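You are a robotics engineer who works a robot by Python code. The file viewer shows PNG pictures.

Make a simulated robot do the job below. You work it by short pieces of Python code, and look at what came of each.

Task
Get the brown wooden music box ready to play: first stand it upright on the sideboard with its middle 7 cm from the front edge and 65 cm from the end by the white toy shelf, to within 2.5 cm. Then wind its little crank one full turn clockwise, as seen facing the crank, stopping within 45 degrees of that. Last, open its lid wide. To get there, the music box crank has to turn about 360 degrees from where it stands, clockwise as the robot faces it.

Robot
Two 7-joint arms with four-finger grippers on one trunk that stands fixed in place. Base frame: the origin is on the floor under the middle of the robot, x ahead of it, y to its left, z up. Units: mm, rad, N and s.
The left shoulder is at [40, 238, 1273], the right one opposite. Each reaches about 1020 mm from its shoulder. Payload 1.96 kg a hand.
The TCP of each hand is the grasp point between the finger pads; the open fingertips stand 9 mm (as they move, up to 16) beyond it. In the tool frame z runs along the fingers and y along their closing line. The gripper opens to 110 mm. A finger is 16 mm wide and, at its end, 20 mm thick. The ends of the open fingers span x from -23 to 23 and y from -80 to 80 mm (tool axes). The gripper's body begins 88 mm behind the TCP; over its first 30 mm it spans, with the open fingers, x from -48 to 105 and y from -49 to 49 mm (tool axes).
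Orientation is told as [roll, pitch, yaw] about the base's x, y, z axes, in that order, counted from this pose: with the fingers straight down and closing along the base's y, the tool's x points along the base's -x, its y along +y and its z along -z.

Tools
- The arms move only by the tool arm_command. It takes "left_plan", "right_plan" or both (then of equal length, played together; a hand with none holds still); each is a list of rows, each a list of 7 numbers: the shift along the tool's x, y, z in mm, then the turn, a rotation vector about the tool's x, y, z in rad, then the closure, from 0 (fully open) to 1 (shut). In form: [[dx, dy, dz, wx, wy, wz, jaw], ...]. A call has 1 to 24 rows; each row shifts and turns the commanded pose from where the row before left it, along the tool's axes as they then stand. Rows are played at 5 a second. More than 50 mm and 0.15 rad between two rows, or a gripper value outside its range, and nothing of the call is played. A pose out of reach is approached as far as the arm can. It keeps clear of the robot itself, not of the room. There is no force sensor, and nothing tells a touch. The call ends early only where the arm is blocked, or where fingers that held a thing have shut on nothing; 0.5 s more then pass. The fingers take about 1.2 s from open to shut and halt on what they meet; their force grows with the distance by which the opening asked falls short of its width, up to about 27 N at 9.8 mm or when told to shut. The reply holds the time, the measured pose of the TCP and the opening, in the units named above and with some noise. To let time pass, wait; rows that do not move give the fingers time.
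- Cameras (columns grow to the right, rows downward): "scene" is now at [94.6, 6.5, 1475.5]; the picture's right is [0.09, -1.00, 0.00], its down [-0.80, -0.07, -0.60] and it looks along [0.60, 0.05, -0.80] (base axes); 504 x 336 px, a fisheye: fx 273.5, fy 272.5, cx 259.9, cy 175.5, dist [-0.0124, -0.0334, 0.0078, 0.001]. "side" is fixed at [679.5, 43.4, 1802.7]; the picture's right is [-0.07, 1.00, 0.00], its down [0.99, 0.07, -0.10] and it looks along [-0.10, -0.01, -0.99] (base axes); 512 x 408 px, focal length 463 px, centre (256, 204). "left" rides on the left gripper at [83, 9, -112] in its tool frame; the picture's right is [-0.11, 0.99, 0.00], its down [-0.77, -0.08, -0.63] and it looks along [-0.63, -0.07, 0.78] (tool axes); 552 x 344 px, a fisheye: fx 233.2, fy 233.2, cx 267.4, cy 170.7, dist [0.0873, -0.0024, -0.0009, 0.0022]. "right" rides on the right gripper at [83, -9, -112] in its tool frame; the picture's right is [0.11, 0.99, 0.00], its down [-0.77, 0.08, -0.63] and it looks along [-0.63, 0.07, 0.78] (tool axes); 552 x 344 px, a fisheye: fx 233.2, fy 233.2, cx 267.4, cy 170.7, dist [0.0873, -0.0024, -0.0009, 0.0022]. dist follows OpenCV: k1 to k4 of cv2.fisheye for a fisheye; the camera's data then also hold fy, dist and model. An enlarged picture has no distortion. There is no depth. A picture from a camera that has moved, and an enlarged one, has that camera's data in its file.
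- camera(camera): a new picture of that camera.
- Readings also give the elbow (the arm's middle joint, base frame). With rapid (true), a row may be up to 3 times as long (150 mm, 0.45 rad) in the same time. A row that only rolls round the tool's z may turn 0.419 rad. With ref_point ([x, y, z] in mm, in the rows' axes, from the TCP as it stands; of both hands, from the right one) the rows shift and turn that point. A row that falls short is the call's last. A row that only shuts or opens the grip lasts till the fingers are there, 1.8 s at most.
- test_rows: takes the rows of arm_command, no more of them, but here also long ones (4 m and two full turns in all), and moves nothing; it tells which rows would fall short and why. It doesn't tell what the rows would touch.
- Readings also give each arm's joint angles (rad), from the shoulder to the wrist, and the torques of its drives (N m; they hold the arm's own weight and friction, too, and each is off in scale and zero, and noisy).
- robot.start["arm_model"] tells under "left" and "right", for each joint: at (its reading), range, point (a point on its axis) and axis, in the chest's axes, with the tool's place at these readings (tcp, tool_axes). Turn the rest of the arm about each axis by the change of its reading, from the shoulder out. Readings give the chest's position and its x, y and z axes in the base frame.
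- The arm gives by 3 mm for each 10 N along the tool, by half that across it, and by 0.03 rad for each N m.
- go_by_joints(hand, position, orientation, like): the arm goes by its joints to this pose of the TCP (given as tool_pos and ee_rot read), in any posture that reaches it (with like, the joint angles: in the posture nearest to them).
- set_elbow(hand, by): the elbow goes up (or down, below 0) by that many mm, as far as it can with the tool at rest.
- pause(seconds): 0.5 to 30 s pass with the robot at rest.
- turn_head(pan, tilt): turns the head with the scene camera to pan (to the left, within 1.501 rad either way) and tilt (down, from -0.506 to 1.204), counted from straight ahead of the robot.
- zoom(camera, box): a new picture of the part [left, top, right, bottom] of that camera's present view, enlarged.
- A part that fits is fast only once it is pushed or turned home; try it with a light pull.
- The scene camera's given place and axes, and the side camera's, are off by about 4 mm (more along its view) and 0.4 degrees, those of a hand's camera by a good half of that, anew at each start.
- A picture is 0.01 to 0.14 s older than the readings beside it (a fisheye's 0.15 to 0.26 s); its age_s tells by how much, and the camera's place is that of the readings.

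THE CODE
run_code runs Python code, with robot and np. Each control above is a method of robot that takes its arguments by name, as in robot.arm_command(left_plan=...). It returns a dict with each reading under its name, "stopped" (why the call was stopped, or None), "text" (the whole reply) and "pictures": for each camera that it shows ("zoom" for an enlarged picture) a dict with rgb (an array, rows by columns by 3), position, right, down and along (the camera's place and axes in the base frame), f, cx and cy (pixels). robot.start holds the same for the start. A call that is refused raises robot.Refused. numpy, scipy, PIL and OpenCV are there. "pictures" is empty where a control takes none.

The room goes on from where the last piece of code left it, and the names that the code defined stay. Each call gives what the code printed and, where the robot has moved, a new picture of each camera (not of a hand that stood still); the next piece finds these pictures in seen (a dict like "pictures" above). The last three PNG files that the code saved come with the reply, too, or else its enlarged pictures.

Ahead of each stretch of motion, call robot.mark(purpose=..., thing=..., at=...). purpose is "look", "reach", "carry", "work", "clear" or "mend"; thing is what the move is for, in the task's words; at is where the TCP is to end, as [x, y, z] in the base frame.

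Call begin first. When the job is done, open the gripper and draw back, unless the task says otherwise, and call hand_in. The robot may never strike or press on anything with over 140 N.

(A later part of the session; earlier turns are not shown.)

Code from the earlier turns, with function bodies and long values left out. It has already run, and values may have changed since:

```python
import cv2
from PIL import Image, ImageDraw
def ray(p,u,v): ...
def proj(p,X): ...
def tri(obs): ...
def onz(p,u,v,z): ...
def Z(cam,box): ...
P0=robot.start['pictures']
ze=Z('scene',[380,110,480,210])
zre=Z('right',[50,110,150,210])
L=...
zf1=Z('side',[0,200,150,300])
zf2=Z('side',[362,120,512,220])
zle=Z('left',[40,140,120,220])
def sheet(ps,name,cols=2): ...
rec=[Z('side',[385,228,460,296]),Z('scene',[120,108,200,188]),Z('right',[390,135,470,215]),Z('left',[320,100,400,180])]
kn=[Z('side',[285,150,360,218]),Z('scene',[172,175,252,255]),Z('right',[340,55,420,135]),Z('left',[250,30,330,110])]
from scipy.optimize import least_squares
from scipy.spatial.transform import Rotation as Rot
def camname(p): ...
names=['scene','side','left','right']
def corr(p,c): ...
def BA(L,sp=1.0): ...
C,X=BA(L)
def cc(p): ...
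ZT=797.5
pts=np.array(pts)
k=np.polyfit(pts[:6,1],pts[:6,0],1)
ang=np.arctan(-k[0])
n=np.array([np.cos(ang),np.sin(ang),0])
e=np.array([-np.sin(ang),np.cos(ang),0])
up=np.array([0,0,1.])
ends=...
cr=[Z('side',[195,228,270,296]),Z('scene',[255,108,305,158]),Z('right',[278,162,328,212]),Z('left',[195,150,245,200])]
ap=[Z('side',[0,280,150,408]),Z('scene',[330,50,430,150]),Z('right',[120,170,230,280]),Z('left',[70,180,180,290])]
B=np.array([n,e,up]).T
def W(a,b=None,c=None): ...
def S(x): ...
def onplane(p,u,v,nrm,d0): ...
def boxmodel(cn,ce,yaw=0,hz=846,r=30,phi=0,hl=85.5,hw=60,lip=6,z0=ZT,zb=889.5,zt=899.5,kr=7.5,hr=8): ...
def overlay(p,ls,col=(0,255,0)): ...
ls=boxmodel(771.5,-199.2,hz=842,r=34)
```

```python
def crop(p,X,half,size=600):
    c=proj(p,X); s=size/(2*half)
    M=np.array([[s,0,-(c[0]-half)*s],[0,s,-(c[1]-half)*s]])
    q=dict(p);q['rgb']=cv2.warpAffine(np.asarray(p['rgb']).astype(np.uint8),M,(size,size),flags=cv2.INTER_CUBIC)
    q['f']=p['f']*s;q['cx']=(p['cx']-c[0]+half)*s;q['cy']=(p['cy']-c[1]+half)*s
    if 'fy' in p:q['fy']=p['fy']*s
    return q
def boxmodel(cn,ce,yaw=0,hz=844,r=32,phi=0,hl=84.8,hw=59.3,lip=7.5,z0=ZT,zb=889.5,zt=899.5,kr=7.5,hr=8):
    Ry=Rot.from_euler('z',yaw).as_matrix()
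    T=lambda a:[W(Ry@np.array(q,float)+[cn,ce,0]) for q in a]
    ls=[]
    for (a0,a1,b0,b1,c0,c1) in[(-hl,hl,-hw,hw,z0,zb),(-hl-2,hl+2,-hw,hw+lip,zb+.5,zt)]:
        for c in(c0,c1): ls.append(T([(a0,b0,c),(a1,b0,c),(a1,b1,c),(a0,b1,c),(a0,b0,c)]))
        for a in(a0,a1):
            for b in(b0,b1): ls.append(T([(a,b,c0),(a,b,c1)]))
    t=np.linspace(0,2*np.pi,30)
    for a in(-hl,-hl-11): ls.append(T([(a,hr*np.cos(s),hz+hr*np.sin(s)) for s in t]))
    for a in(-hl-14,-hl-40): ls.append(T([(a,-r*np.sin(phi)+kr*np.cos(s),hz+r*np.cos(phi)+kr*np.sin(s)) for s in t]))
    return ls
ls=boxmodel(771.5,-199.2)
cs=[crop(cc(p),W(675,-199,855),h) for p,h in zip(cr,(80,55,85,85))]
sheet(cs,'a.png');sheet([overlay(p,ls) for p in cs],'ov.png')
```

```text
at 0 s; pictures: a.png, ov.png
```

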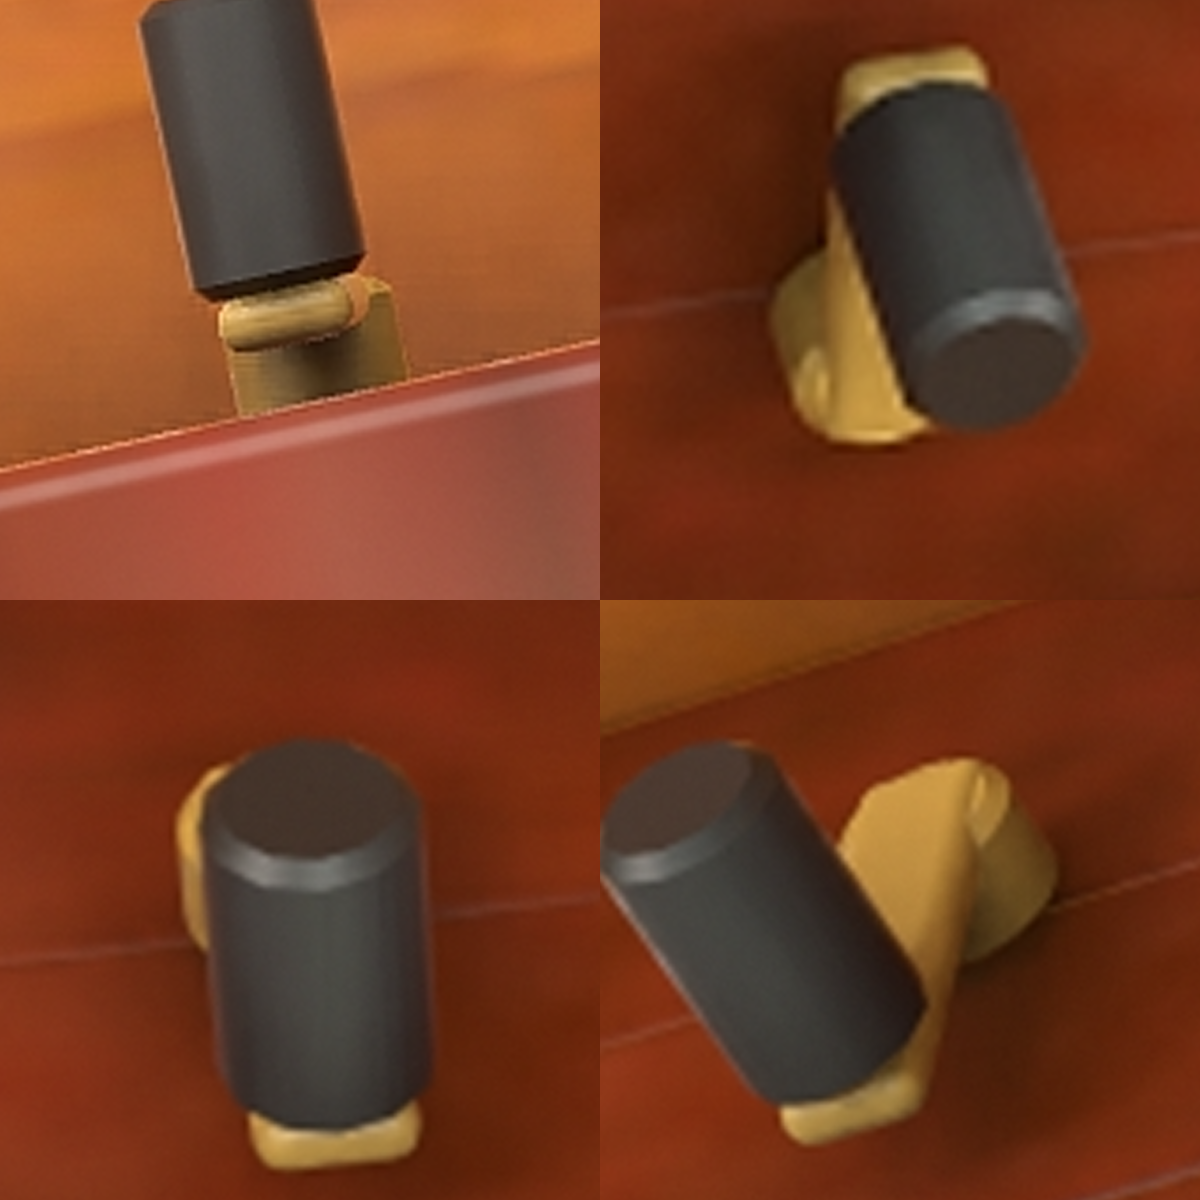

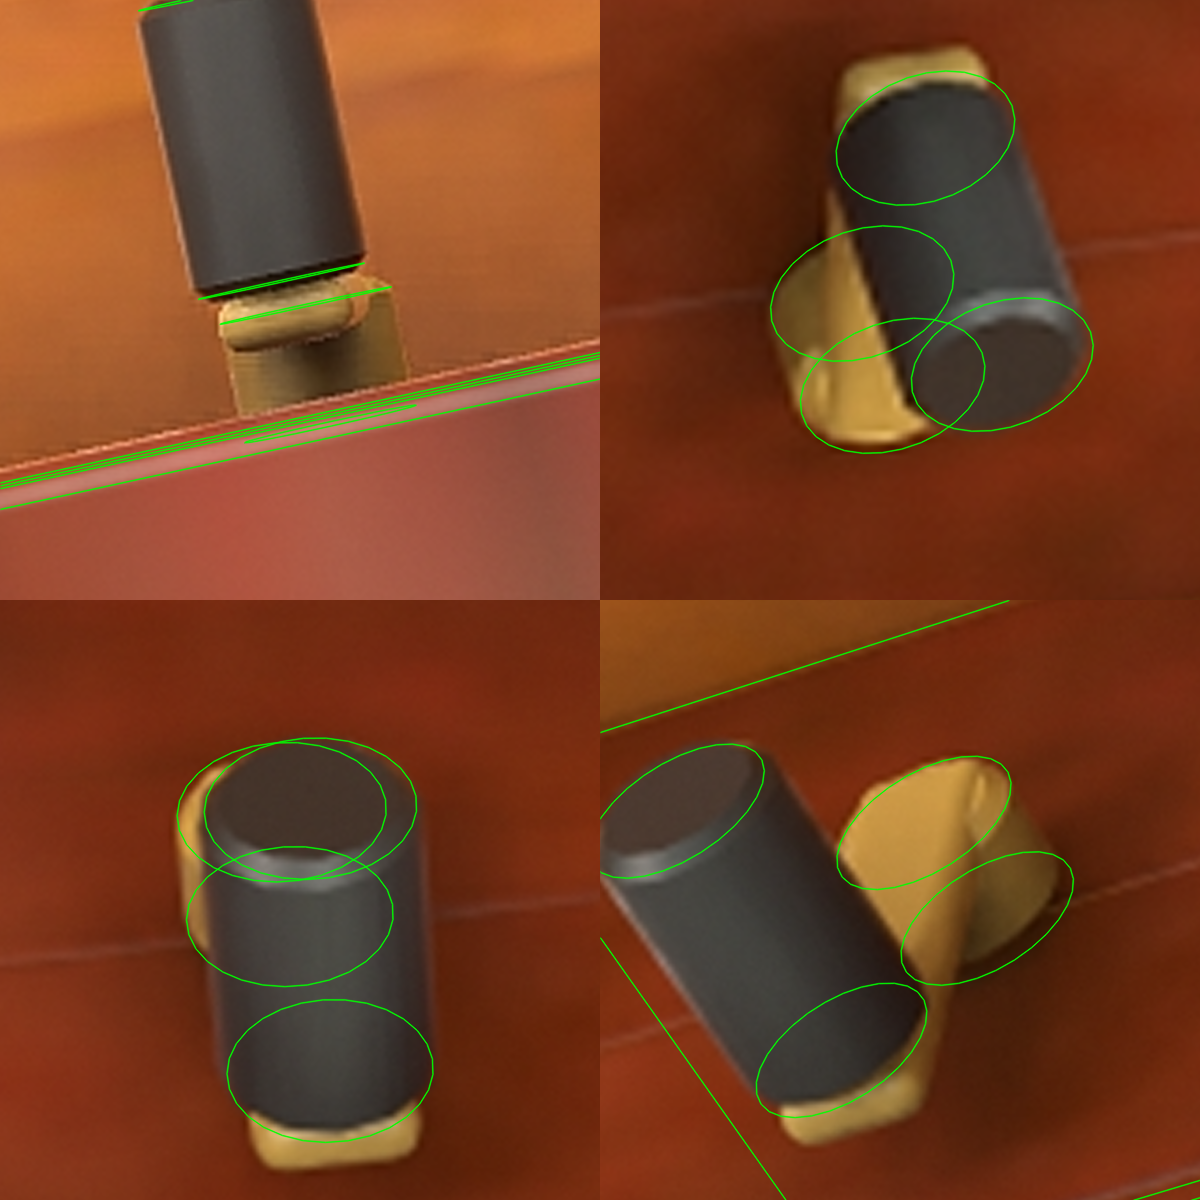

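```python
from scipy.spatial.transform import Slerp
R0=np.diag([-1.,1,-1])
def Rof(rpy): return Rot.from_euler('xyz',rpy).as_matrix()@R0
def rpyof(R): return Rot.from_matrix(R@R0).as_euler('xyz')
AM=robot.start['arm_model'];CH=np.array([0,0,1273.3])
def fk(h,q,full=False):
    m=AM[h];R=np.eye(3);t=np.zeros(3);pts=[];axs=[]
    for i in range(7):
        a=np.array(m['axis'][i]);a=a/np.linalg.norm(a);p=np.array(m['point'][i])
        pts.append(R@p+t+CH);axs.append(R@a)
        Ri=Rot.from_rotvec(a*(q[i]-m['at'][i])).as_matrix()
        t=t+R@(p-Ri@p);R=R@Ri
    P=R@np.array(m['tcp'])+t+CH;RR=Rot.from_matrix(R@np.array(m['tool_axes']).T).as_matrix()
    return (P,RR,np.array(pts),np.array(axs)) if full else (P,RR)
def jac(h,q):
    P,RR,pts,axs=fk(h,q,True)
    return np.vstack([np.cross(axs,P-pts).T/1000,axs.T])
def ik(h,P,R,q):
    q=np.array(q,float)
    for i in range(60):
        p,r=fk(h,q);er=np.r_[(P-p)/1000,Rot.from_matrix(R@r.T).as_rotvec()]
        if np.linalg.norm(er)<1e-5:break
        J=jac(h,q);q=q+J.T@np.linalg.solve(J@J.T+1e-5*np.eye(6),er)
        q=np.clip(q,*np.array(AM[h]['range']).T)
    return q,np.linalg.norm(er)
def rows_of(pose,path):
    P,R=pose;rows=[]
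    for p,r,j in path:
        rows.append([float(v) for v in np.r_[R.T@(p-P),Rot.from_matrix(R.T@r).as_rotvec(),j]]);P,R=p,r
    return rows
def sideR(sgn,al,be):
    al,be=np.radians([al,be])
    z=np.array([0,-sgn*np.cos(al),-np.sin(al)]);x=np.array([0,-sgn*np.sin(al),np.cos(al)])
    return B@Rot.from_rotvec([0,-be,0]).as_matrix()@np.array([x,np.cross(z,x),z]).T
def jaw(w): return float(1-w/110)
def bez(cp,s):
    cp=[np.array(c,float) for c in cp]
    while len(cp)>1: cp=[a*(1-s)+b*s for a,b in zip(cp[:-1],cp[1:])]
    return cp[0]
def ease(N,a=.25,b=.25):
    t=(np.arange(N)+.5)/N;v=np.minimum(1,np.minimum(t/a if a else 1,(1-t)/b if b else 1));return np.cumsum(v)/v.sum()
def rint(Ra,Rb,s): return Ra@Rot.from_rotvec(Rot.from_matrix(Ra.T@Rb).as_rotvec()*float(np.clip(s,0,1))).as_matrix()
def handpts(w):
    yi=w/110*60; zt=16-7*(w/110)**2
    pts=[]
    for sy in(-1,1):
        for x in(-23,-7,7,23):
            for s in np.linspace(0,1,27):
                pts+= [(x,sy*(yi*(1-s)+15*s),zt*(1-s)-88*s),(x,sy*((yi+20)*(1-s)+47*s),zt*(1-s)-88*s)]
    for x in np.linspace(-48,105,10):
        for y in(-49,0,49):
            for z in(-88,-118,-140): pts.append((x,y,z))
    return np.array(pts)
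def dbox(Q,lo,hi):
    d=np.maximum(np.array(lo)-Q,Q-np.array(hi));return (np.linalg.norm(np.maximum(d,0),axis=1)+np.minimum(d.max(1),0)).min()
def clear(P,R,j,cn,ce):
    Q=(P+handpts(110*(1-j))@R.T)@B
    return np.array([dbox(Q,[cn-85,ce-59.3,ZT],[cn+85,ce+59.3,889.5]),dbox(Q,[cn-87,ce-59.3,890],[cn+87,ce+67,899.5]),dbox(Q,[562,-809,0],[1100,900,ZT])]).round(1)
r=robot.camera(camera='side');print(r['text'],r.keys())
cmd={h:fk(h,AM[h]['at']) for h in('left','right')}
Q={h:np.array(AM[h]['at']) for h in cmd}
cn,ce=771.5,-199.2
RL=sideR(1,48,0);RR=sideR(-1,62,35)
wL,wR=70,36
cL=np.array([22,0,13.]);cR=np.array([22,0,14.5])  # contact points in tool frame
gL=W(cn,ce+59.3,856)-RL@cL; gR=W(cn,ce-59.3,856)-RR@cR
print(S(gL),S(gR),RR[:,2]@B)
N=20;ss=ease(N,.2,.3)
pL=gL+e*18+up*6;pR=gR-e*18+up*6
pathL=[(bez([cmd['left'][0],cmd['left'][0]+W(130,0,-30),pL+W(-40,50,110),pL],s),rint(cmd['left'][1],RL,s),jaw(110+(wL-110)*min(1,s*1.5))) for s in ss]
pathR=[(bez([cmd['right'][0],cmd['right'][0]+W(130,-40,-30),pR+W(-90,-35,100),pR],s),rint(cmd['right'][1],RR,s),jaw(110+(wR-110)*min(1,s*1.5))) for s in ss]
def check(h,path,cn,ce,step=2):
    q=Q[h].copy();rows=np.array(rows_of(cmd[h],path))
    print(h,'max step',np.linalg.norm(rows[:,:3],axis=1).max().round(1),np.linalg.norm(rows[:,3:6],axis=1).max().round(3))
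    for i,(p,r,j) in enumerate(path):
        q,er=ik(h,p,r,q);pts=fk(h,q,True)[2]
        if i%step==step-1 or i==len(path)-1: print(i,S(p).round(0),q.round(2),round(er,4),'elb',S(pts[3]).round(0),'wr',S(pts[5]).round(0),clear(p,r,j,cn,ce))
check('left',pathL,cn,ce);check('right',pathR,cn,ce)
from scipy.spatial.distance import cdist
def hh(pl,pr): return [round(cdist(a[0]+handpts(110*(1-a[2]))@a[1].T,b[0]+handpts(110*(1-b[2]))@b[1].T).min()) for a,b in zip(pl,pr)]
print(hh(pathL,pathR))
d=W(632-cn,-159-ce,0)
t=robot.test_rows(left_plan=rows_of(cmd['left'],pathL+[(gL-e*4,RL,jaw(wL)),(gL+up*15,RL,jaw(wL)),(gL+d,RL,jaw(wL))]),right_plan=rows_of(cmd['right'],pathR+[(gR+e*4,RR,jaw(wR)),(gR+up*15,RR,jaw(wR)),(gR+d,RR,jaw(wR))]));print(t)
```

```text
taken dict_keys(['stopped', 'text', 'taken', 'pictures'])
[ 771.5        -114.85211596  850.94000939] [ 770.08076213 -284.7321847   858.02688173] [ 0.50643793  0.46947156 -0.72326833]
left max step 37.4 0.129
1 [ 459.   20. 1195.] [ 1.72  0.66 -1.3   2.17 -2.04  2.22 -2.29] 0.0 elb [ 523.  353. 1336.] wr [ 464.   24. 1422.] [378.5 367.9 391.2]
3 [ 499.   17. 1178.] [ 1.64  0.7  -1.29  2.06 -2.05  2.17 -2.23] 0.0 elb [ 522.  366. 1308.] wr [ 517.   35. 1404.] [338.  326.9 364.6]
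5 [ 553.    8. 1143.] [ 1.52  0.71 -1.25  1.9  -2.07  2.09 -2.14] 0.0 elb [ 521.  371. 1267.] wr [ 585.   47. 1365.] [279.2 267.4 320.8]
7 [ 605.   -6. 1097.] [ 1.39  0.69 -1.2   1.73 -2.08  1.99 -2.03] 0.0 elb [ 521.  365. 1222.] wr [ 645.   56. 1312.] [219.6 207.3 270.4]
9 [ 654.  -24. 1044.] [ 1.27  0.64 -1.13  1.55 -2.08  1.87 -1.91] 0.0 elb [ 518.  348. 1176.] wr [ 696.   62. 1251.] [165.  152.6 215.1]
11 [698. -44. 988.] [ 1.15  0.57 -1.05  1.37 -2.08  1.74 -1.78] 0.0 elb [ 512.  323. 1132.] wr [ 735.   65. 1184.] [111.3  98.8 158.5]
13 [735. -65. 932.] [ 1.06  0.49 -0.96  1.19 -2.09  1.6  -1.66] 0.0 elb [ 503.  293. 1092.] wr [ 760.   64. 1117.] [ 59.2  46.7 103.9]
15 [758. -83. 888.] [ 0.99  0.41 -0.88  1.05 -2.09  1.48 -1.54] 0.0 elb [ 493.  265. 1064.] wr [ 771.   60. 1065.] [22.8 14.2 62.8]
17 [769. -93. 864.] [ 0.96  0.37 -0.84  0.98 -2.09  1.4  -1.46] 0.0 elb [ 486.  250. 1048.] wr [ 772.   57. 1035.] [18.2 20.8 41. ]
19 [772. -97. 857.] [ 0.94  0.36 -0.82  0.96 -2.09  1.38 -1.43] 0.0 elb [ 484.  245. 1044.] wr [ 772.   56. 1026.] [17.1 25.4 34.3]
right max step 36.6 0.091
1 [ 390. -243. 1150.] [ 1.61  0.61 -1.3   2.18 -2.15  2.2  -2.3 ] 0.0 elb [ 274. -564. 1297.] wr [ 389. -249. 1377.] [356.3 347.8 367.2]
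3 [ 431. -256. 1135.] [ 1.54  0.63 -1.28  2.08 -2.18  2.12 -2.29] 0.0 elb [ 266. -572. 1272.] wr [ 424. -279. 1361.] [317.3 308.4 343.4]
5 [ 488. -273. 1105.] [ 1.44  0.64 -1.23  1.94 -2.21  2.01 -2.26] 0.0 elb [ 260. -575. 1234.] wr [ 470. -317. 1328.] [260.2 250.8 294.4]
7 [ 546. -289. 1067.] [ 1.32  0.62 -1.17  1.77 -2.23  1.88 -2.22] 0.0 elb [ 260. -568. 1193.] wr [ 514. -353. 1283.] [199.7 189.9 240.1]
9 [ 603. -302. 1023.] [ 1.21  0.58 -1.1   1.59 -2.24  1.73 -2.19] 0.0 elb [ 264. -551. 1152.] wr [ 554. -382. 1231.] [141.9 132.2 191.2]
11 [ 657. -311.  977.] [ 1.12  0.5  -1.03  1.39 -2.24  1.58 -2.16] 0.0 elb [ 273. -524. 1114.] wr [ 591. -403. 1174.] [ 91.3  81.8 143.3]
13 [ 707. -313.  930.] [ 1.05  0.4  -0.94  1.18 -2.23  1.42 -2.13] 0.0 elb [ 286. -487. 1081.] wr [ 622. -415. 1115.] [41.  36.2 93. ]
15 [ 744. -310.  892.] [ 1.    0.31 -0.86  1.   -2.21  1.29 -2.12] 0.0 elb [ 299. -451. 1061.] wr [ 642. -416. 1066.] [23.7 21.8 53.2]
17 [ 764. -305.  871.] [ 0.99  0.25 -0.81  0.88 -2.19  1.2  -2.11] 0.0 elb [ 307. -428. 1052.] wr [ 652. -412. 1038.] [17.8 17.8 31. ]
19 [ 770. -303.  864.] [ 0.98  0.23 -0.8   0.84 -2.19  1.17 -2.11] 0.0 elb [ 310. -420. 1050.] wr [ 655. -410. 1029.] [16.8 17.6 23.9]
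[118, 121, 127, 134, 142, 149, 156, 163, 165, 165, 165, 165, 165, 162, 156, 150, 146, 141, 137, 136]
{'stopped': None, 'text': 'every row is in reach', 'every row is in reach': '', 'pictures': {}}
at 0 s; pictures: scene, side
```

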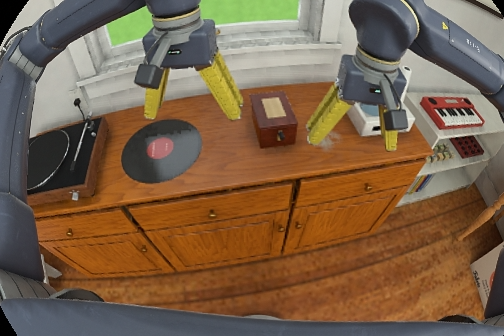

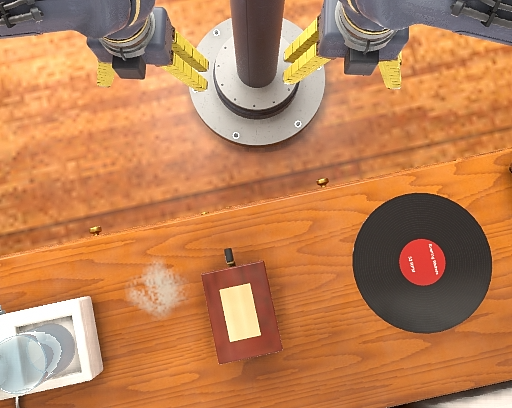

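```python
JAW={'left':0.,'right':0.}
LOG=[]
def go(left=None,right=None):
    kw={};ps={'left':left,'right':right}
    for h,p in ps.items():
        if p is not None: kw[h+'_plan']=rows_of(cmd[h],p)
    r=robot.arm_command(**kw)
    for h,p in ps.items():
        if p is not None: cmd[h]=(p[-1][0].copy(),p[-1][1].copy());JAW[h]=p[-1][2]
    report(r);return r
def report(r):
    LOG.append(r)
    print('stopped:',r['stopped'],'t',r['time_s'])
    for h in('left','right'):
        if h+'_tool_pos' not in r: continue
        Q[h]=np.array(r[h+'_joint angles'])
        p=np.array(r[h+'_tool_pos']);R=Rof(r[h+'_ee_rot'])
        print(h,'S',S(p).round(1),'err',S(p-cmd[h][0]).round(1),'roterr',S(Rot.from_matrix(R@cmd[h][1].T).as_rotvec()).round(3),'w',r[h+'_width'],'\n   q',Q[h],'tq',r[h+'_joint torques'],'elb',S(r[h+'_elbow']).round(0))
robot.mark(purpose='reach',thing='brown wooden music box',at=gR.round(1).tolist())
r1=go(pathL,pathR);print(r1['text'])
```

```text
stopped: None t 4.4
left S [771.9 -96.8 857.2] err [0.4 0.1 0.3] roterr [ 0.001  0.001 -0.004] w 71.3 
   q [ 0.955  0.365 -0.848  0.956 -2.065  1.361 -1.431] tq [35.82, 2.53, 6.63, 6.65, 1.02, -0.18, 0.02] elb [ 484.  247. 1048.]
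right S [ 770.3 -303.3  864.1] err [ 0.3 -0.6  0.1] roterr [0.001 0.002 0.   ] w 36.8 
   q [ 0.986  0.23  -0.803  0.841 -2.18   1.171 -2.108] tq [35.08, 1.49, 7.68, 6.82, 0.99, -0.55, -0.11] elb [ 310. -419. 1050.]
time_s: 4.4
left_tool_pos: [768.1, 123.6, 857.2]
left_ee_rot: [0.001, 0.732, 1.852]
left_width: 71.3
left_joint angles: [0.955, 0.365, -0.848, 0.956, -2.065, 1.361, -1.431]
left_joint torques: [35.82, 2.53, 6.63, 6.65, 1.02, -0.18, 0.02]
left_elbow: [395.5, 372.4, 1047.8]
right_tool_pos: [824.5, -75.1, 864.1]
right_ee_rot: [0.669, 0.396, -0.991]
right_width: 36.8
right_joint angles: [0.986, 0.23, -0.803, 0.841, -2.18, 1.171, -2.108]
right_joint torques: [35.08, 1.49, 7.68, 6.82, 0.99, -0.55, -0.11]
right_elbow: [415.2, -315.3, 1050.4]
left joints allow a turn about the tool's z of: [1.571, -4.712]
right joints allow a turn about the tool's z of: [5.411, -0.873]
chest position: [0.5, -0.5, 1273.5]
chest axes: [[1.0, 0.0, 0.0], [0.0, 1.0, -0.0001], [0.0, 0.0001, 1.0]]
head pan, tilt: [0.087, 0.925]
at 4 s; pictures: scene, right, left, side
```

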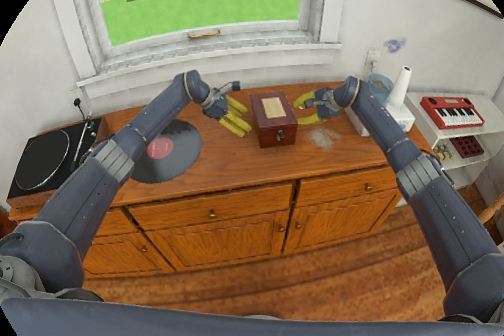

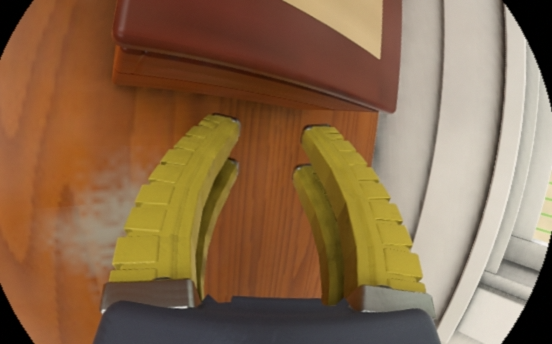

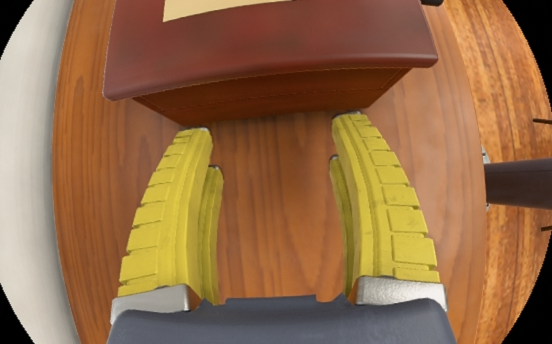

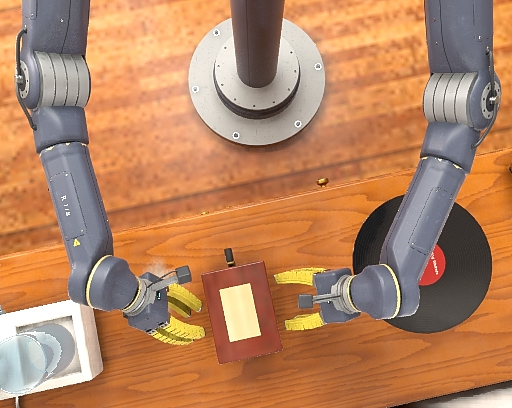

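```python
P1=dict(seen)
Rst={h:fk(h,AM[h]['at'])[1] for h in cmd}
CT={h:np.r_[Rst[h].T@C[h][:3],Rst[h].T@C[h][3:]] for h in cmd}
def cx(p,name):
    if name in('scene','side'): return corr(p,C[name])
    M=np.array([p['right'],p['down'],p['along']]).T@np.array([P0[name][a] for a in('right','down','along')])@Rst[name]
    return corr(p,np.r_[M@CT[name][:3],M@CT[name][3:]])
def big(p,s=2):
    q=dict(p);q['rgb']=cv2.resize(np.asarray(p['rgb']).astype(np.uint8),None,fx=s,fy=s,interpolation=cv2.INTER_CUBIC)
    q['f']=p['f']*s;q['cx']=(p['cx']+.5)*s-.5;q['cy']=(p['cy']+.5)*s-.5
    if 'fy' in p:q['fy']=p['fy']*s
    return q
def tipmodel(h,w):
    P,R=cmd[h];yi=w/110*60; zt=16-7*(w/110)**2;ls=[]
    for sy in(-1,1):
        for sx in(-1,1):
            ls.append([P+R@np.array(a) for a in[(7*sx,sy*yi,zt),(23*sx,sy*yi,zt),(23*sx,sy*(yi+20),zt),(7*sx,sy*(yi+20),zt),(7*sx,sy*yi,zt)]])
    return ls
ls=boxmodel(cn,ce)+tipmodel('left',71)+tipmodel('right',37)
Image.fromarray(np.vstack([overlay(big(cx(P1[h],h)),ls)['rgb'] for h in('right','left')])).save('h.png')
g1=[Z('side',[150,265,250,355]),Z('side',[250,255,350,345]),Z('scene',[205,80,275,150]),Z('scene',[275,70,345,140])]
sheet([overlay(cx(p,nm),ls) for p,nm in zip(g1,['side','side','scene','scene'])],'ov.png')
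```

```text
at 4 s; pictures: h.png, ov.png
```

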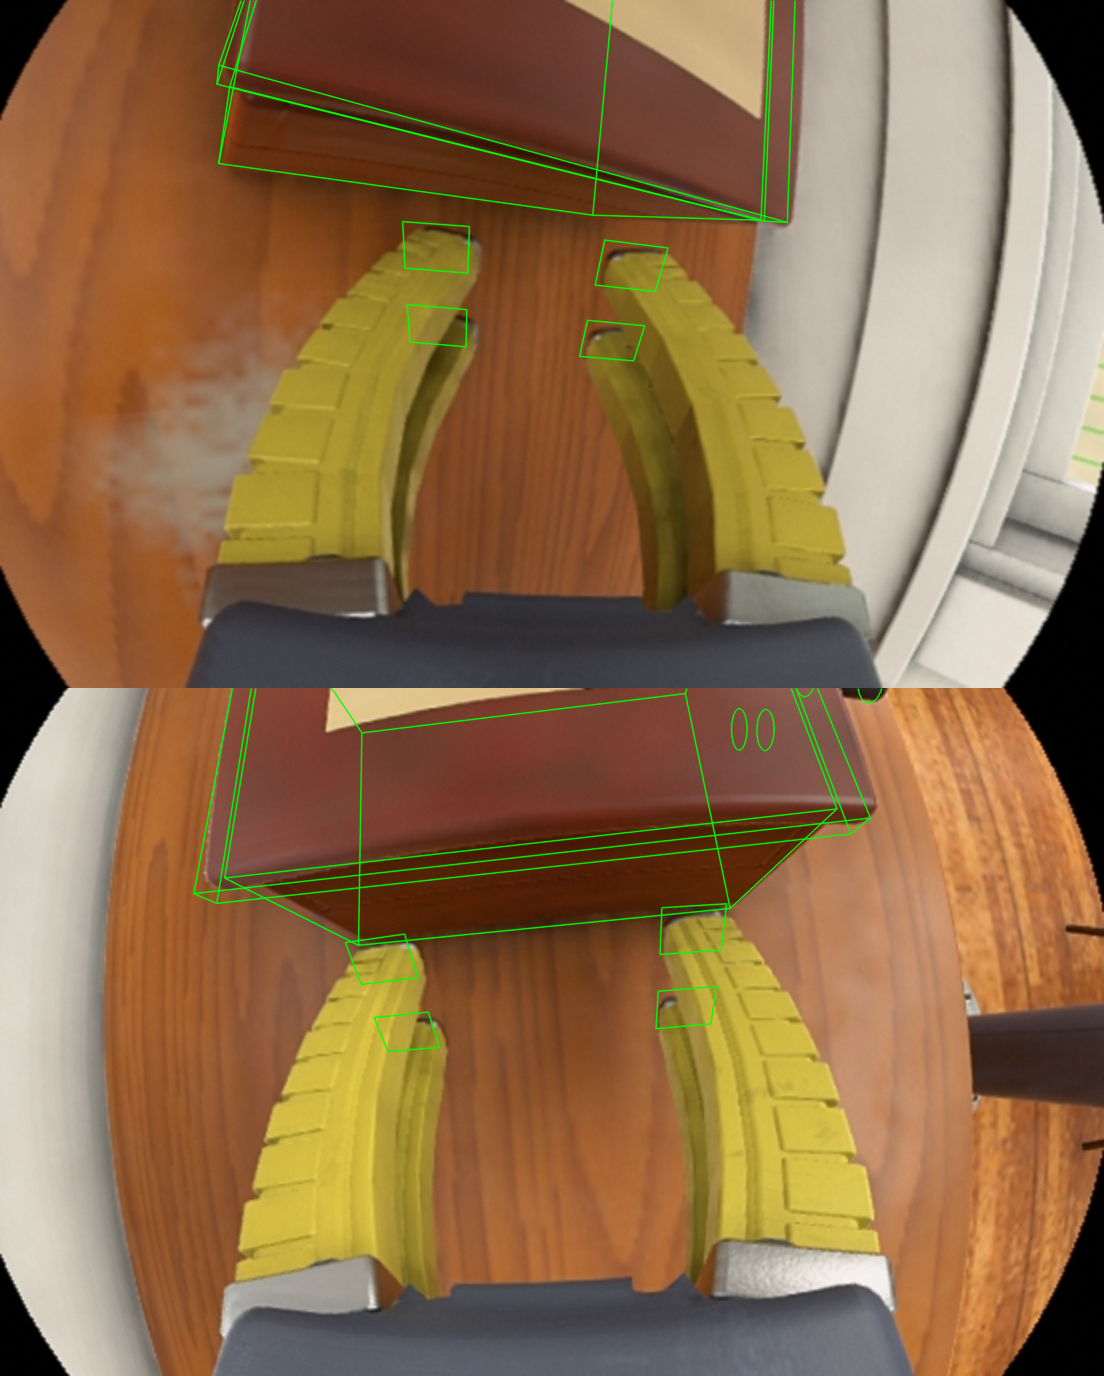

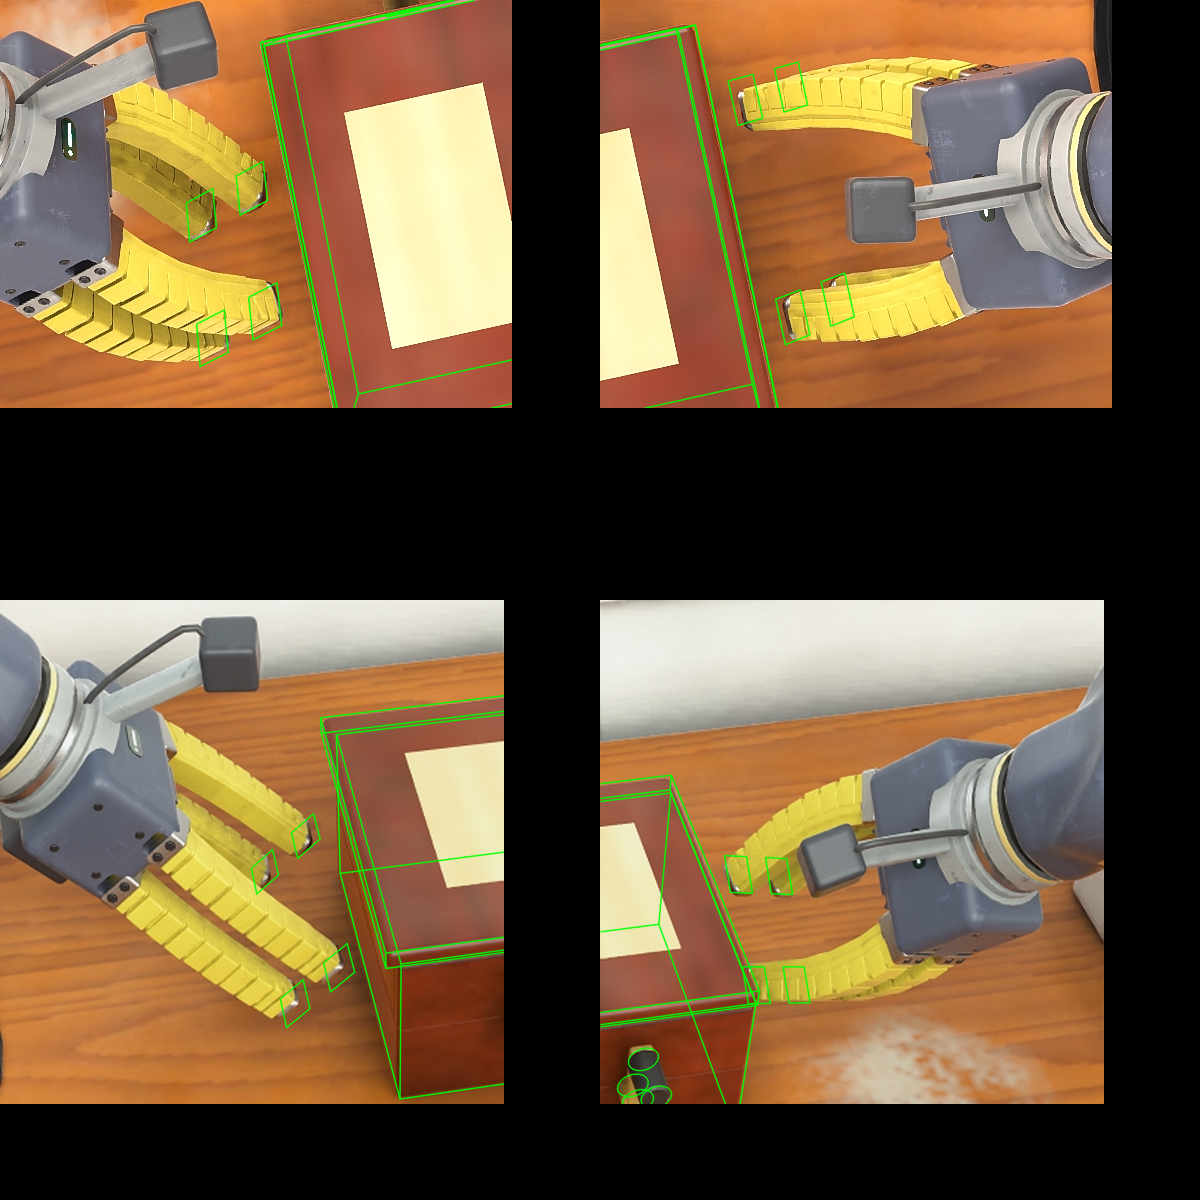

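```python
hz_=[Z('left',[90,0,215,130]),Z('left',[330,0,455,130]),Z('right',[300,30,420,150]),Z('right',[95,0,245,145])]
sheet(hz_,'a.png');sheet([overlay(cx(p,nm),ls) for p,nm in zip(hz_,['left','left','right','right'])],'ov.png')
```

```text
at 4 s; pictures: a.png, ov.png
```

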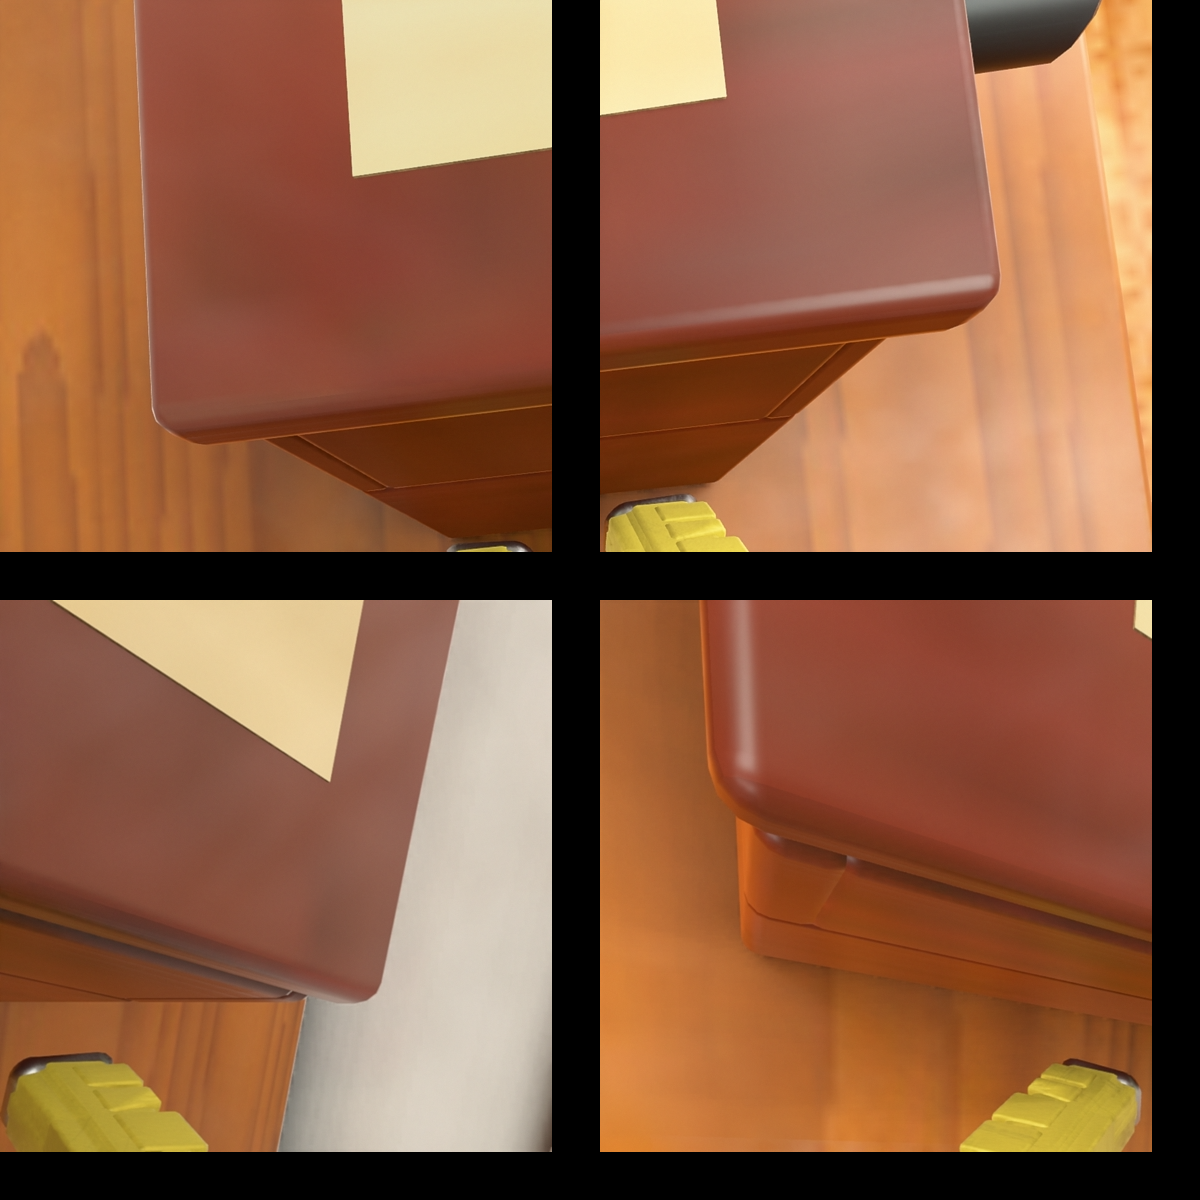

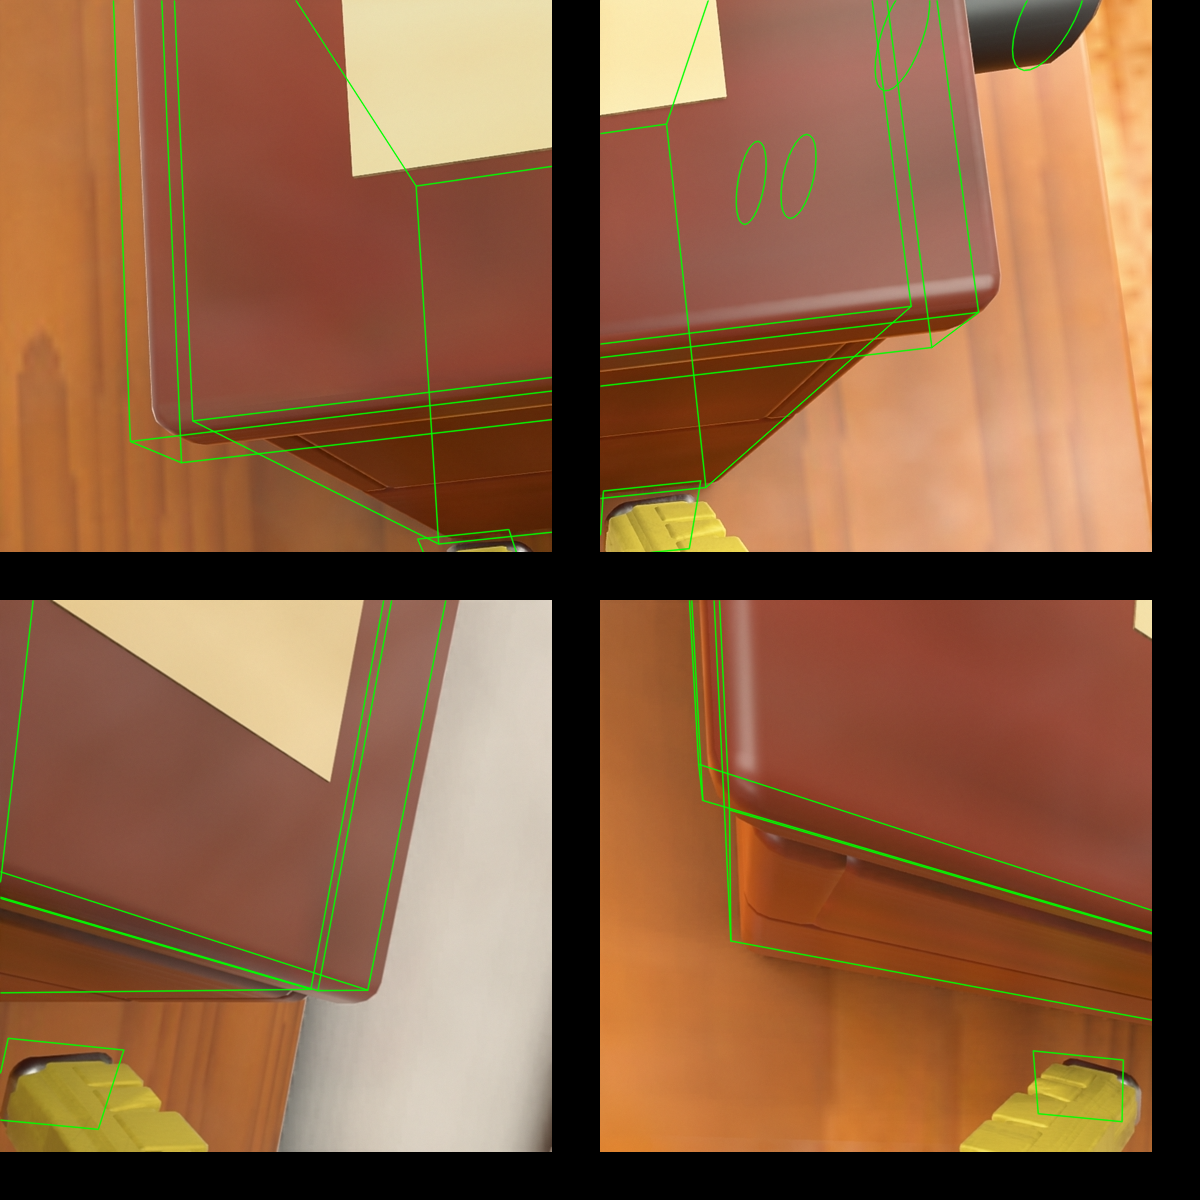

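```python
def cxp(p,name,c):
    if name in('scene','side'): return corr(p,c)
    M=np.array([p['right'],p['down'],p['along']]).T@np.array([P0[name][a] for a in('right','down','along')])@Rst[name]
    return corr(p,np.r_[M@c[:3],M@c[3:]])
OBS={k:[(p,camname(p),0,u,v) for p,u,v in o] for k,o in L.items()}
OBS['fl'].append((hz_[0],'left',1,352.5,176));OBS['nl'].append((hz_[1],'left',1,126.5,96))
OBS['fr'].append((hz_[2],'right',1,330.5,181));OBS['nr'].append((hz_[3],'right',1,534,27))
OBS['bot_nl'].append((hz_[1],'left',1,116,483));OBS['bot_nr'].append((hz_[3],'right',1,148,350))
def BA2(OBS):
    keys=list(OBS);X0=np.array([tri([(o[0],o[3],o[4]) for o in OBS[k]])[0] for k in keys])
    st=sorted({(o[1],o[2]) for k in keys for o in OBS[k] if o[1] in('left','right')});m=24+6*len(st)
    def cam(x,o):
        c=x[6*names.index(o[1]):][:6]
        if o[1] in('left','right'): c=c+x[24+6*st.index((o[1],o[2])):][:6]
        return cxp(o[0],o[1],c)
    def res(x):
        X=x[m:].reshape(-1,3);r=[]
        for i in range(4):
            s=1 if i<2 else .6
            r+=list(x[6*i:6*i+3]/(3*s))+list(x[6*i+3:6*i+6]/(0.006*s))
        for i in range(len(st)): r+=list(x[24+6*i:][:6]/np.array([.4,.4,.4,.002,.002,.002]))
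        for k,Xk in zip(keys,X):
            w=0.8 if k[:2] in('nr','nl','fl','fr') else (4 if k[:3] in('lid','bot') else 2)
            for o in OBS[k]: r+=list((proj(cam(x,o),Xk)-o[3:5])/w)
        return np.array(r)
    s=least_squares(res,np.r_[np.zeros(m),X0.ravel()],x_scale=np.r_[np.tile([1,1,1,.002,.002,.002],m//6),np.ones(X0.size)])
    X=s.x[m:].reshape(-1,3);print('cost',s.cost)
    for i,nm in enumerate(names): print(nm,s.x[6*i:6*i+3].round(1),np.degrees(s.x[6*i+3:6*i+6]).round(2))
    for k,Xk in zip(keys,X): print(k,S(Xk).round(1),[np.linalg.norm(proj(cam(s.x,o),Xk)-o[3:5]).round(1) for o in OBS[k]])
    return {nm:s.x[6*i:6*i+6] for i,nm in enumerate(names)},dict(zip(keys,X))
C2,X2=BA2(OBS)
def cx(p,name): return cxp(p,name,C2[name])
# fingertip edges on the plane tool x=22
for h,p,uv in [('left',hz_[1],[(10,513),(35,501),(90,495)]),('left',hz_[0],[(452,545),(510,542)]),('right',hz_[2],[(12,468),(35,457),(105,453)]),('right',hz_[3],[(470,459),(520,466),(537,478)])]:
    P,R=cmd[h]
    print(h,[(R.T@(onplane(cx(p,h),u,v,R[:,0],P@R[:,0]+22)-P)).round(1) for u,v in uv])
```

```text
cost 18.310646261221887
scene [-0.   0.4 -2.4] [-0.28  0.6   0.26]
side [-1.7 -1.3  3.8] [ 0.2  -0.13  0.08]
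left [ 1.6 -3.3  0.5] [ 0.22 -0.15  0.15]
right [ 0.  -1.8 -0.3] [-0.06  0.02 -0.21]
nr [ 720.2 -230.7  901.5] [0.2, 0.4, 0.3, 0.5, 0.1]
nl [ 719.9 -170.6  902. ] [0.5, 0.7, 0.3, 0.3, 0.1]
fl [ 820.  -170.8  901.7] [0.1, 0.6, 0.1, 0.6, 0.1]
fr [ 819.9 -230.8  901.6] [0.6, 1.1, 0.4, 0.7, 0.1]
lid_nr [ 684.7 -260.   897.3] [0.9, 0.5, 1.4, 1.6]
lid_nl [ 683.2 -135.6  899.4] [0.2, 1.4, 1.1, 1.3]
lid_fl [ 856.1 -135.7  899.8] [0.8, 0.9, 0.7, 1.5]
lid_fr [ 857.2 -259.6  898.9] [0.7, 0.9, 1.3, 0.6]
bot_nl [ 686.4 -141.5  800.2] [0.2, 0.2, 0.4, 0.2]
bot_nr [ 686.5 -259.9  799.8] [0.9, 0.9, 1.3, 0.3]
knob_end [ 645.6 -200.6  877.6] [0.2, 1.6, 1.1, 0.2]
corner [ 563.3 -811.4  798. ] [2.2, 2.7, 1.5]
r33 [743.  176.3 801.3] [0.4, 0.6, 0.7, 0.7]
rM [777.  176.2 801.7] [1.1, 0.4, 1.0, 0.8]
rE [726.1 225.8 801.4] [0.5, 0.9, 0.3]
rs [792.6 224.6 801.6] [1.3, 0.9, 1.5]
kn [524.5  50.5 680.6] [1.9, 1.0, 2.1, 1.8]
left [array([22. , 37. ,  7.1]), array([22. , 43.1, 11.3]), array([22. , 54.4, 11.5])]
left [array([ 22. , -53.7,  12.7]), array([ 22. , -40.6,  11.3])]
right [array([22. , 17.7,  7.4]), array([22. , 22.2, 12.1]), array([22. , 35.2, 16.3])]
right [array([ 22. , -34.9,  15.7]), array([ 22. , -23.5,  14.8]), array([ 22. , -19.1,   9.8])]
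at 4 s; pictures: none, as the robot has not moved
```

```python
ZT=800.;C=C2
def c0(p): return cx(p,camname(p))
pts=np.array([onz(c0(kn[0]),0,292,ZT-3),onz(c0(kn[0]),511,183,ZT-3),onz(c0(zf1),0,232,ZT-3),onz(c0(zf1),511,123,ZT-3),onz(c0(zf2),0,240,ZT-3),onz(c0(zf2),511,131,ZT-3),onz(c0(kn[1]),0,118,ZT-1),onz(c0(kn[1]),503,42,ZT-1)])
ends=np.array([onz(c0(ze),217,232,ZT),onz(c0(ze),139,143,ZT),onz(c0(zre),245,299,ZT),onz(c0(zre),382,449,ZT),onz(c0(zle),260,302,ZT),onz(c0(zle),410,408,ZT)])
print((pts@n).round(1),(ends@e).round(1))
cn,ce=770.0,-200.7
cL=np.array([22,0,12.]);cR=np.array([22,0,15.5])
gL=W(cn,ce+59.3,859)-RL@cL; gR=W(cn,ce-59.3,859)-RR@cR
def lin(h,P,N,R=None,j=None,a=.3,b=.4):
    p0,r0=cmd[h];R=r0 if R is None else R;j0=JAW[h];j=j0 if j is None else j
    return [(p0+(P-p0)*s,rint(r0,R,s),j0+(j-j0)*s) for s in ease(N,a,b)]
def force(h,ra,rb):
    dt=np.array(rb[h+'_joint torques'])-np.array(ra[h+'_joint torques']);J=jac(h,np.array(rb[h+'_joint angles']))
    return S(np.linalg.lstsq(J[:3].T,dt,rcond=None)[0]).round(1)
robot.mark(purpose='reach',thing='brown wooden music box',at=(gR+e*4).round(1).tolist())
r2=go(lin('left',gL-e*4.5,5,b=.7),lin('right',gR+e*4,5,b=.7))
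print(force('left',r1,r2),force('right',r1,r2))
```

```text
[561.2 561.  561.4 561.1 559.7 559.4 562.2 560.4] [-810.5 -808.9 -809.9 -810.1 -807.3 -808.2]
stopped: None t 5.6
left S [ 769.8 -117.7  853.5] err [-0.2  3.8  0.3] roterr [ 0.002  0.001 -0.004] w 71.3 
   q [ 0.965  0.326 -0.859  0.923 -2.07   1.342 -1.421] tq [37.98, -5.1, 5.71, 8.41, 1.97, -0.84, 0.1] elb [ 487.  230. 1045.]
right S [ 769.6 -287.9  860.7] err [ 1.6 -5.2 -1.1] roterr [-0.003  0.003 -0.002] w 36.8 
   q [ 0.97   0.223 -0.817  0.881 -2.206  1.154 -2.053] tq [32.9, -5.07, 4.99, 8.68, 2.18, 0.42, -0.24] elb [ 307. -418. 1045.]
[  4.2 -11.8  -2.1] [-0.8  7.8 -1.8]
at 6 s; pictures: scene, right, left, side
```

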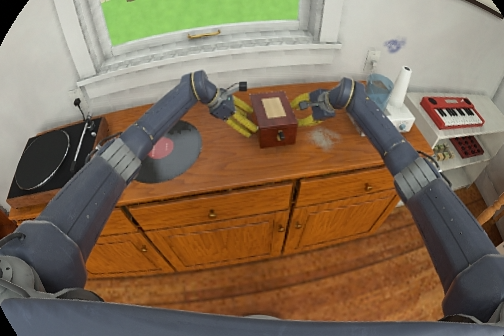

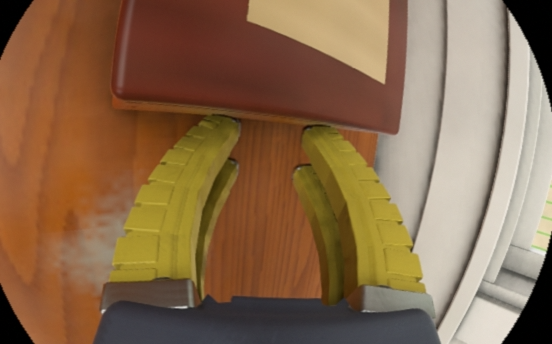

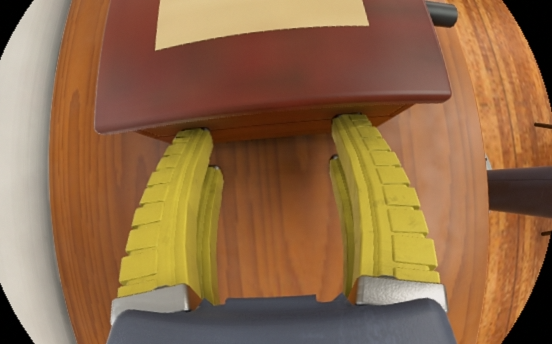

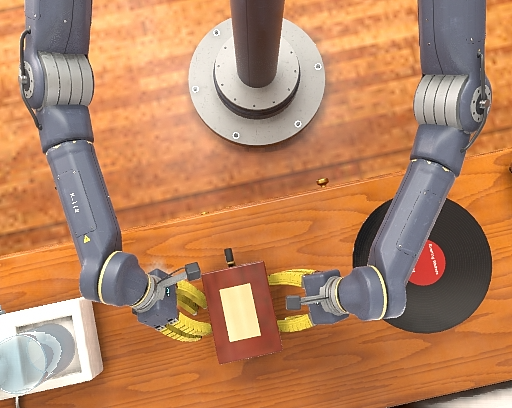

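```python
EN,EE=560.8,-809.5
tn,te=EN+71,EE+650
d=W(tn-cn,te-ce,0)
sL=gL-e*7;sR=gR+e*7
robot.mark(purpose='carry',thing='brown wooden music box',at=(sR+d).round(1).tolist())
offs=[W(0,0,0),W(0,0,3),W(0,0,9)+d*.01,W(0,0,15)+d*.04,W(0,0,19)+d*.08,W(0,0,20)+d*.1]
r3=go([(sL+o,RL,JAW['left']) for o in offs],[(sR+o,RR,JAW['right']) for o in offs])
print(force('left',r1,r3),force('right',r1,r3))
def boxmodel(cn,ce,yaw=0,dz=0,hz=845.7,r=32,phi=0,hl=84.5,hw=59.5,lip=7,z0=800,zb=891.5,zt=901.3,kr=7.6,hr=7.6):
    Ry=Rot.from_euler('z',yaw).as_matrix()
    def T(a,sub=1):
        a=np.array(a,float)
        if sub>1: a=np.array([p*(1-s)+q*s for p,q in zip(a[:-1],a[1:]) for s in np.linspace(0,1,sub)])
        return [W(Ry@q+[cn,ce,dz]) for q in a]
    ls=[]
    for (a0,a1,b0,b1,c0,c1) in[(-hl,hl,-hw,hw,z0,zb),(-hl-3,hl+3,-hw,hw+lip,zb+.5,zt)]:
        for c in(c0,c1): ls.append(T([(a0,b0,c),(a1,b0,c),(a1,b1,c),(a0,b1,c),(a0,b0,c)],10))
        for a in(a0,a1):
            for b in(b0,b1): ls.append(T([(a,b,c0),(a,b,c1)],6))
    ls.append(T([(-50,-30,901.7),(50,-30,901.7),(50,30,901.7),(-50,30,901.7),(-50,-30,901.7)],10))
    t=np.linspace(0,2*np.pi,30)
    for a in(-hl,-hl-11): ls.append(T([(a,hr*np.cos(s),hz+hr*np.sin(s)) for s in t]))
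    for a in(-hl-14,-hl-40): ls.append(T([(a,-r*np.sin(phi)+kr*np.cos(s),hz+r*np.cos(phi)+kr*np.sin(s)) for s in t]))
    return ls
def Zat(cam,X,half):
    p=seen.get(cam) or robot.camera(camera=cam)['pictures'][cam];c=proj(cx(p,cam),X);H,Wd=p['rgb'].shape[:2]
    c=np.clip(c,half,[Wd-half,H-half])
    return cx(Z(cam,[int(c[0]-half),int(c[1]-half),int(c[0]+half),int(c[1]+half)]),cam)
o=S(offs[-1]);ls=boxmodel(cn+o[0],ce+o[1],dz=o[2]-1)
Xc=W(cn+o[0],ce+o[1],870)
sheet([overlay(Zat('side',Xc,70),ls),overlay(Zat('scene',Xc,42),ls)],'ov.png')
```

```text
stopped: None t 7.2
left S [ 757.4 -114.1  868.9] err [ 1.2  5.8 -4.3] roterr [ 0.01  -0.    -0.005] w 71.3 
   q [ 0.944  0.361 -0.843  1.044 -2.121  1.379 -1.347] tq [42.66, -6.4, 8.34, 10.65, 3.26, -1.02, 0.17] elb [ 483.  248. 1043.]
right S [ 754.8 -283.6  879. ] err [ 0.5 -8.  -2.8] roterr [-0.009  0.004 -0.007] w 36.8 
   q [ 0.958  0.274 -0.84   1.019 -2.248  1.183 -1.95 ] tq [34.49, -12.0, 5.83, 13.31, 3.8, 0.29, 0.05] elb [ 298. -433. 1042.]
[  2.9 -12.5   5.4] [-1.8 15.7  2.6]
at 7 s; pictures: scene, right, left, side, ov.png
```

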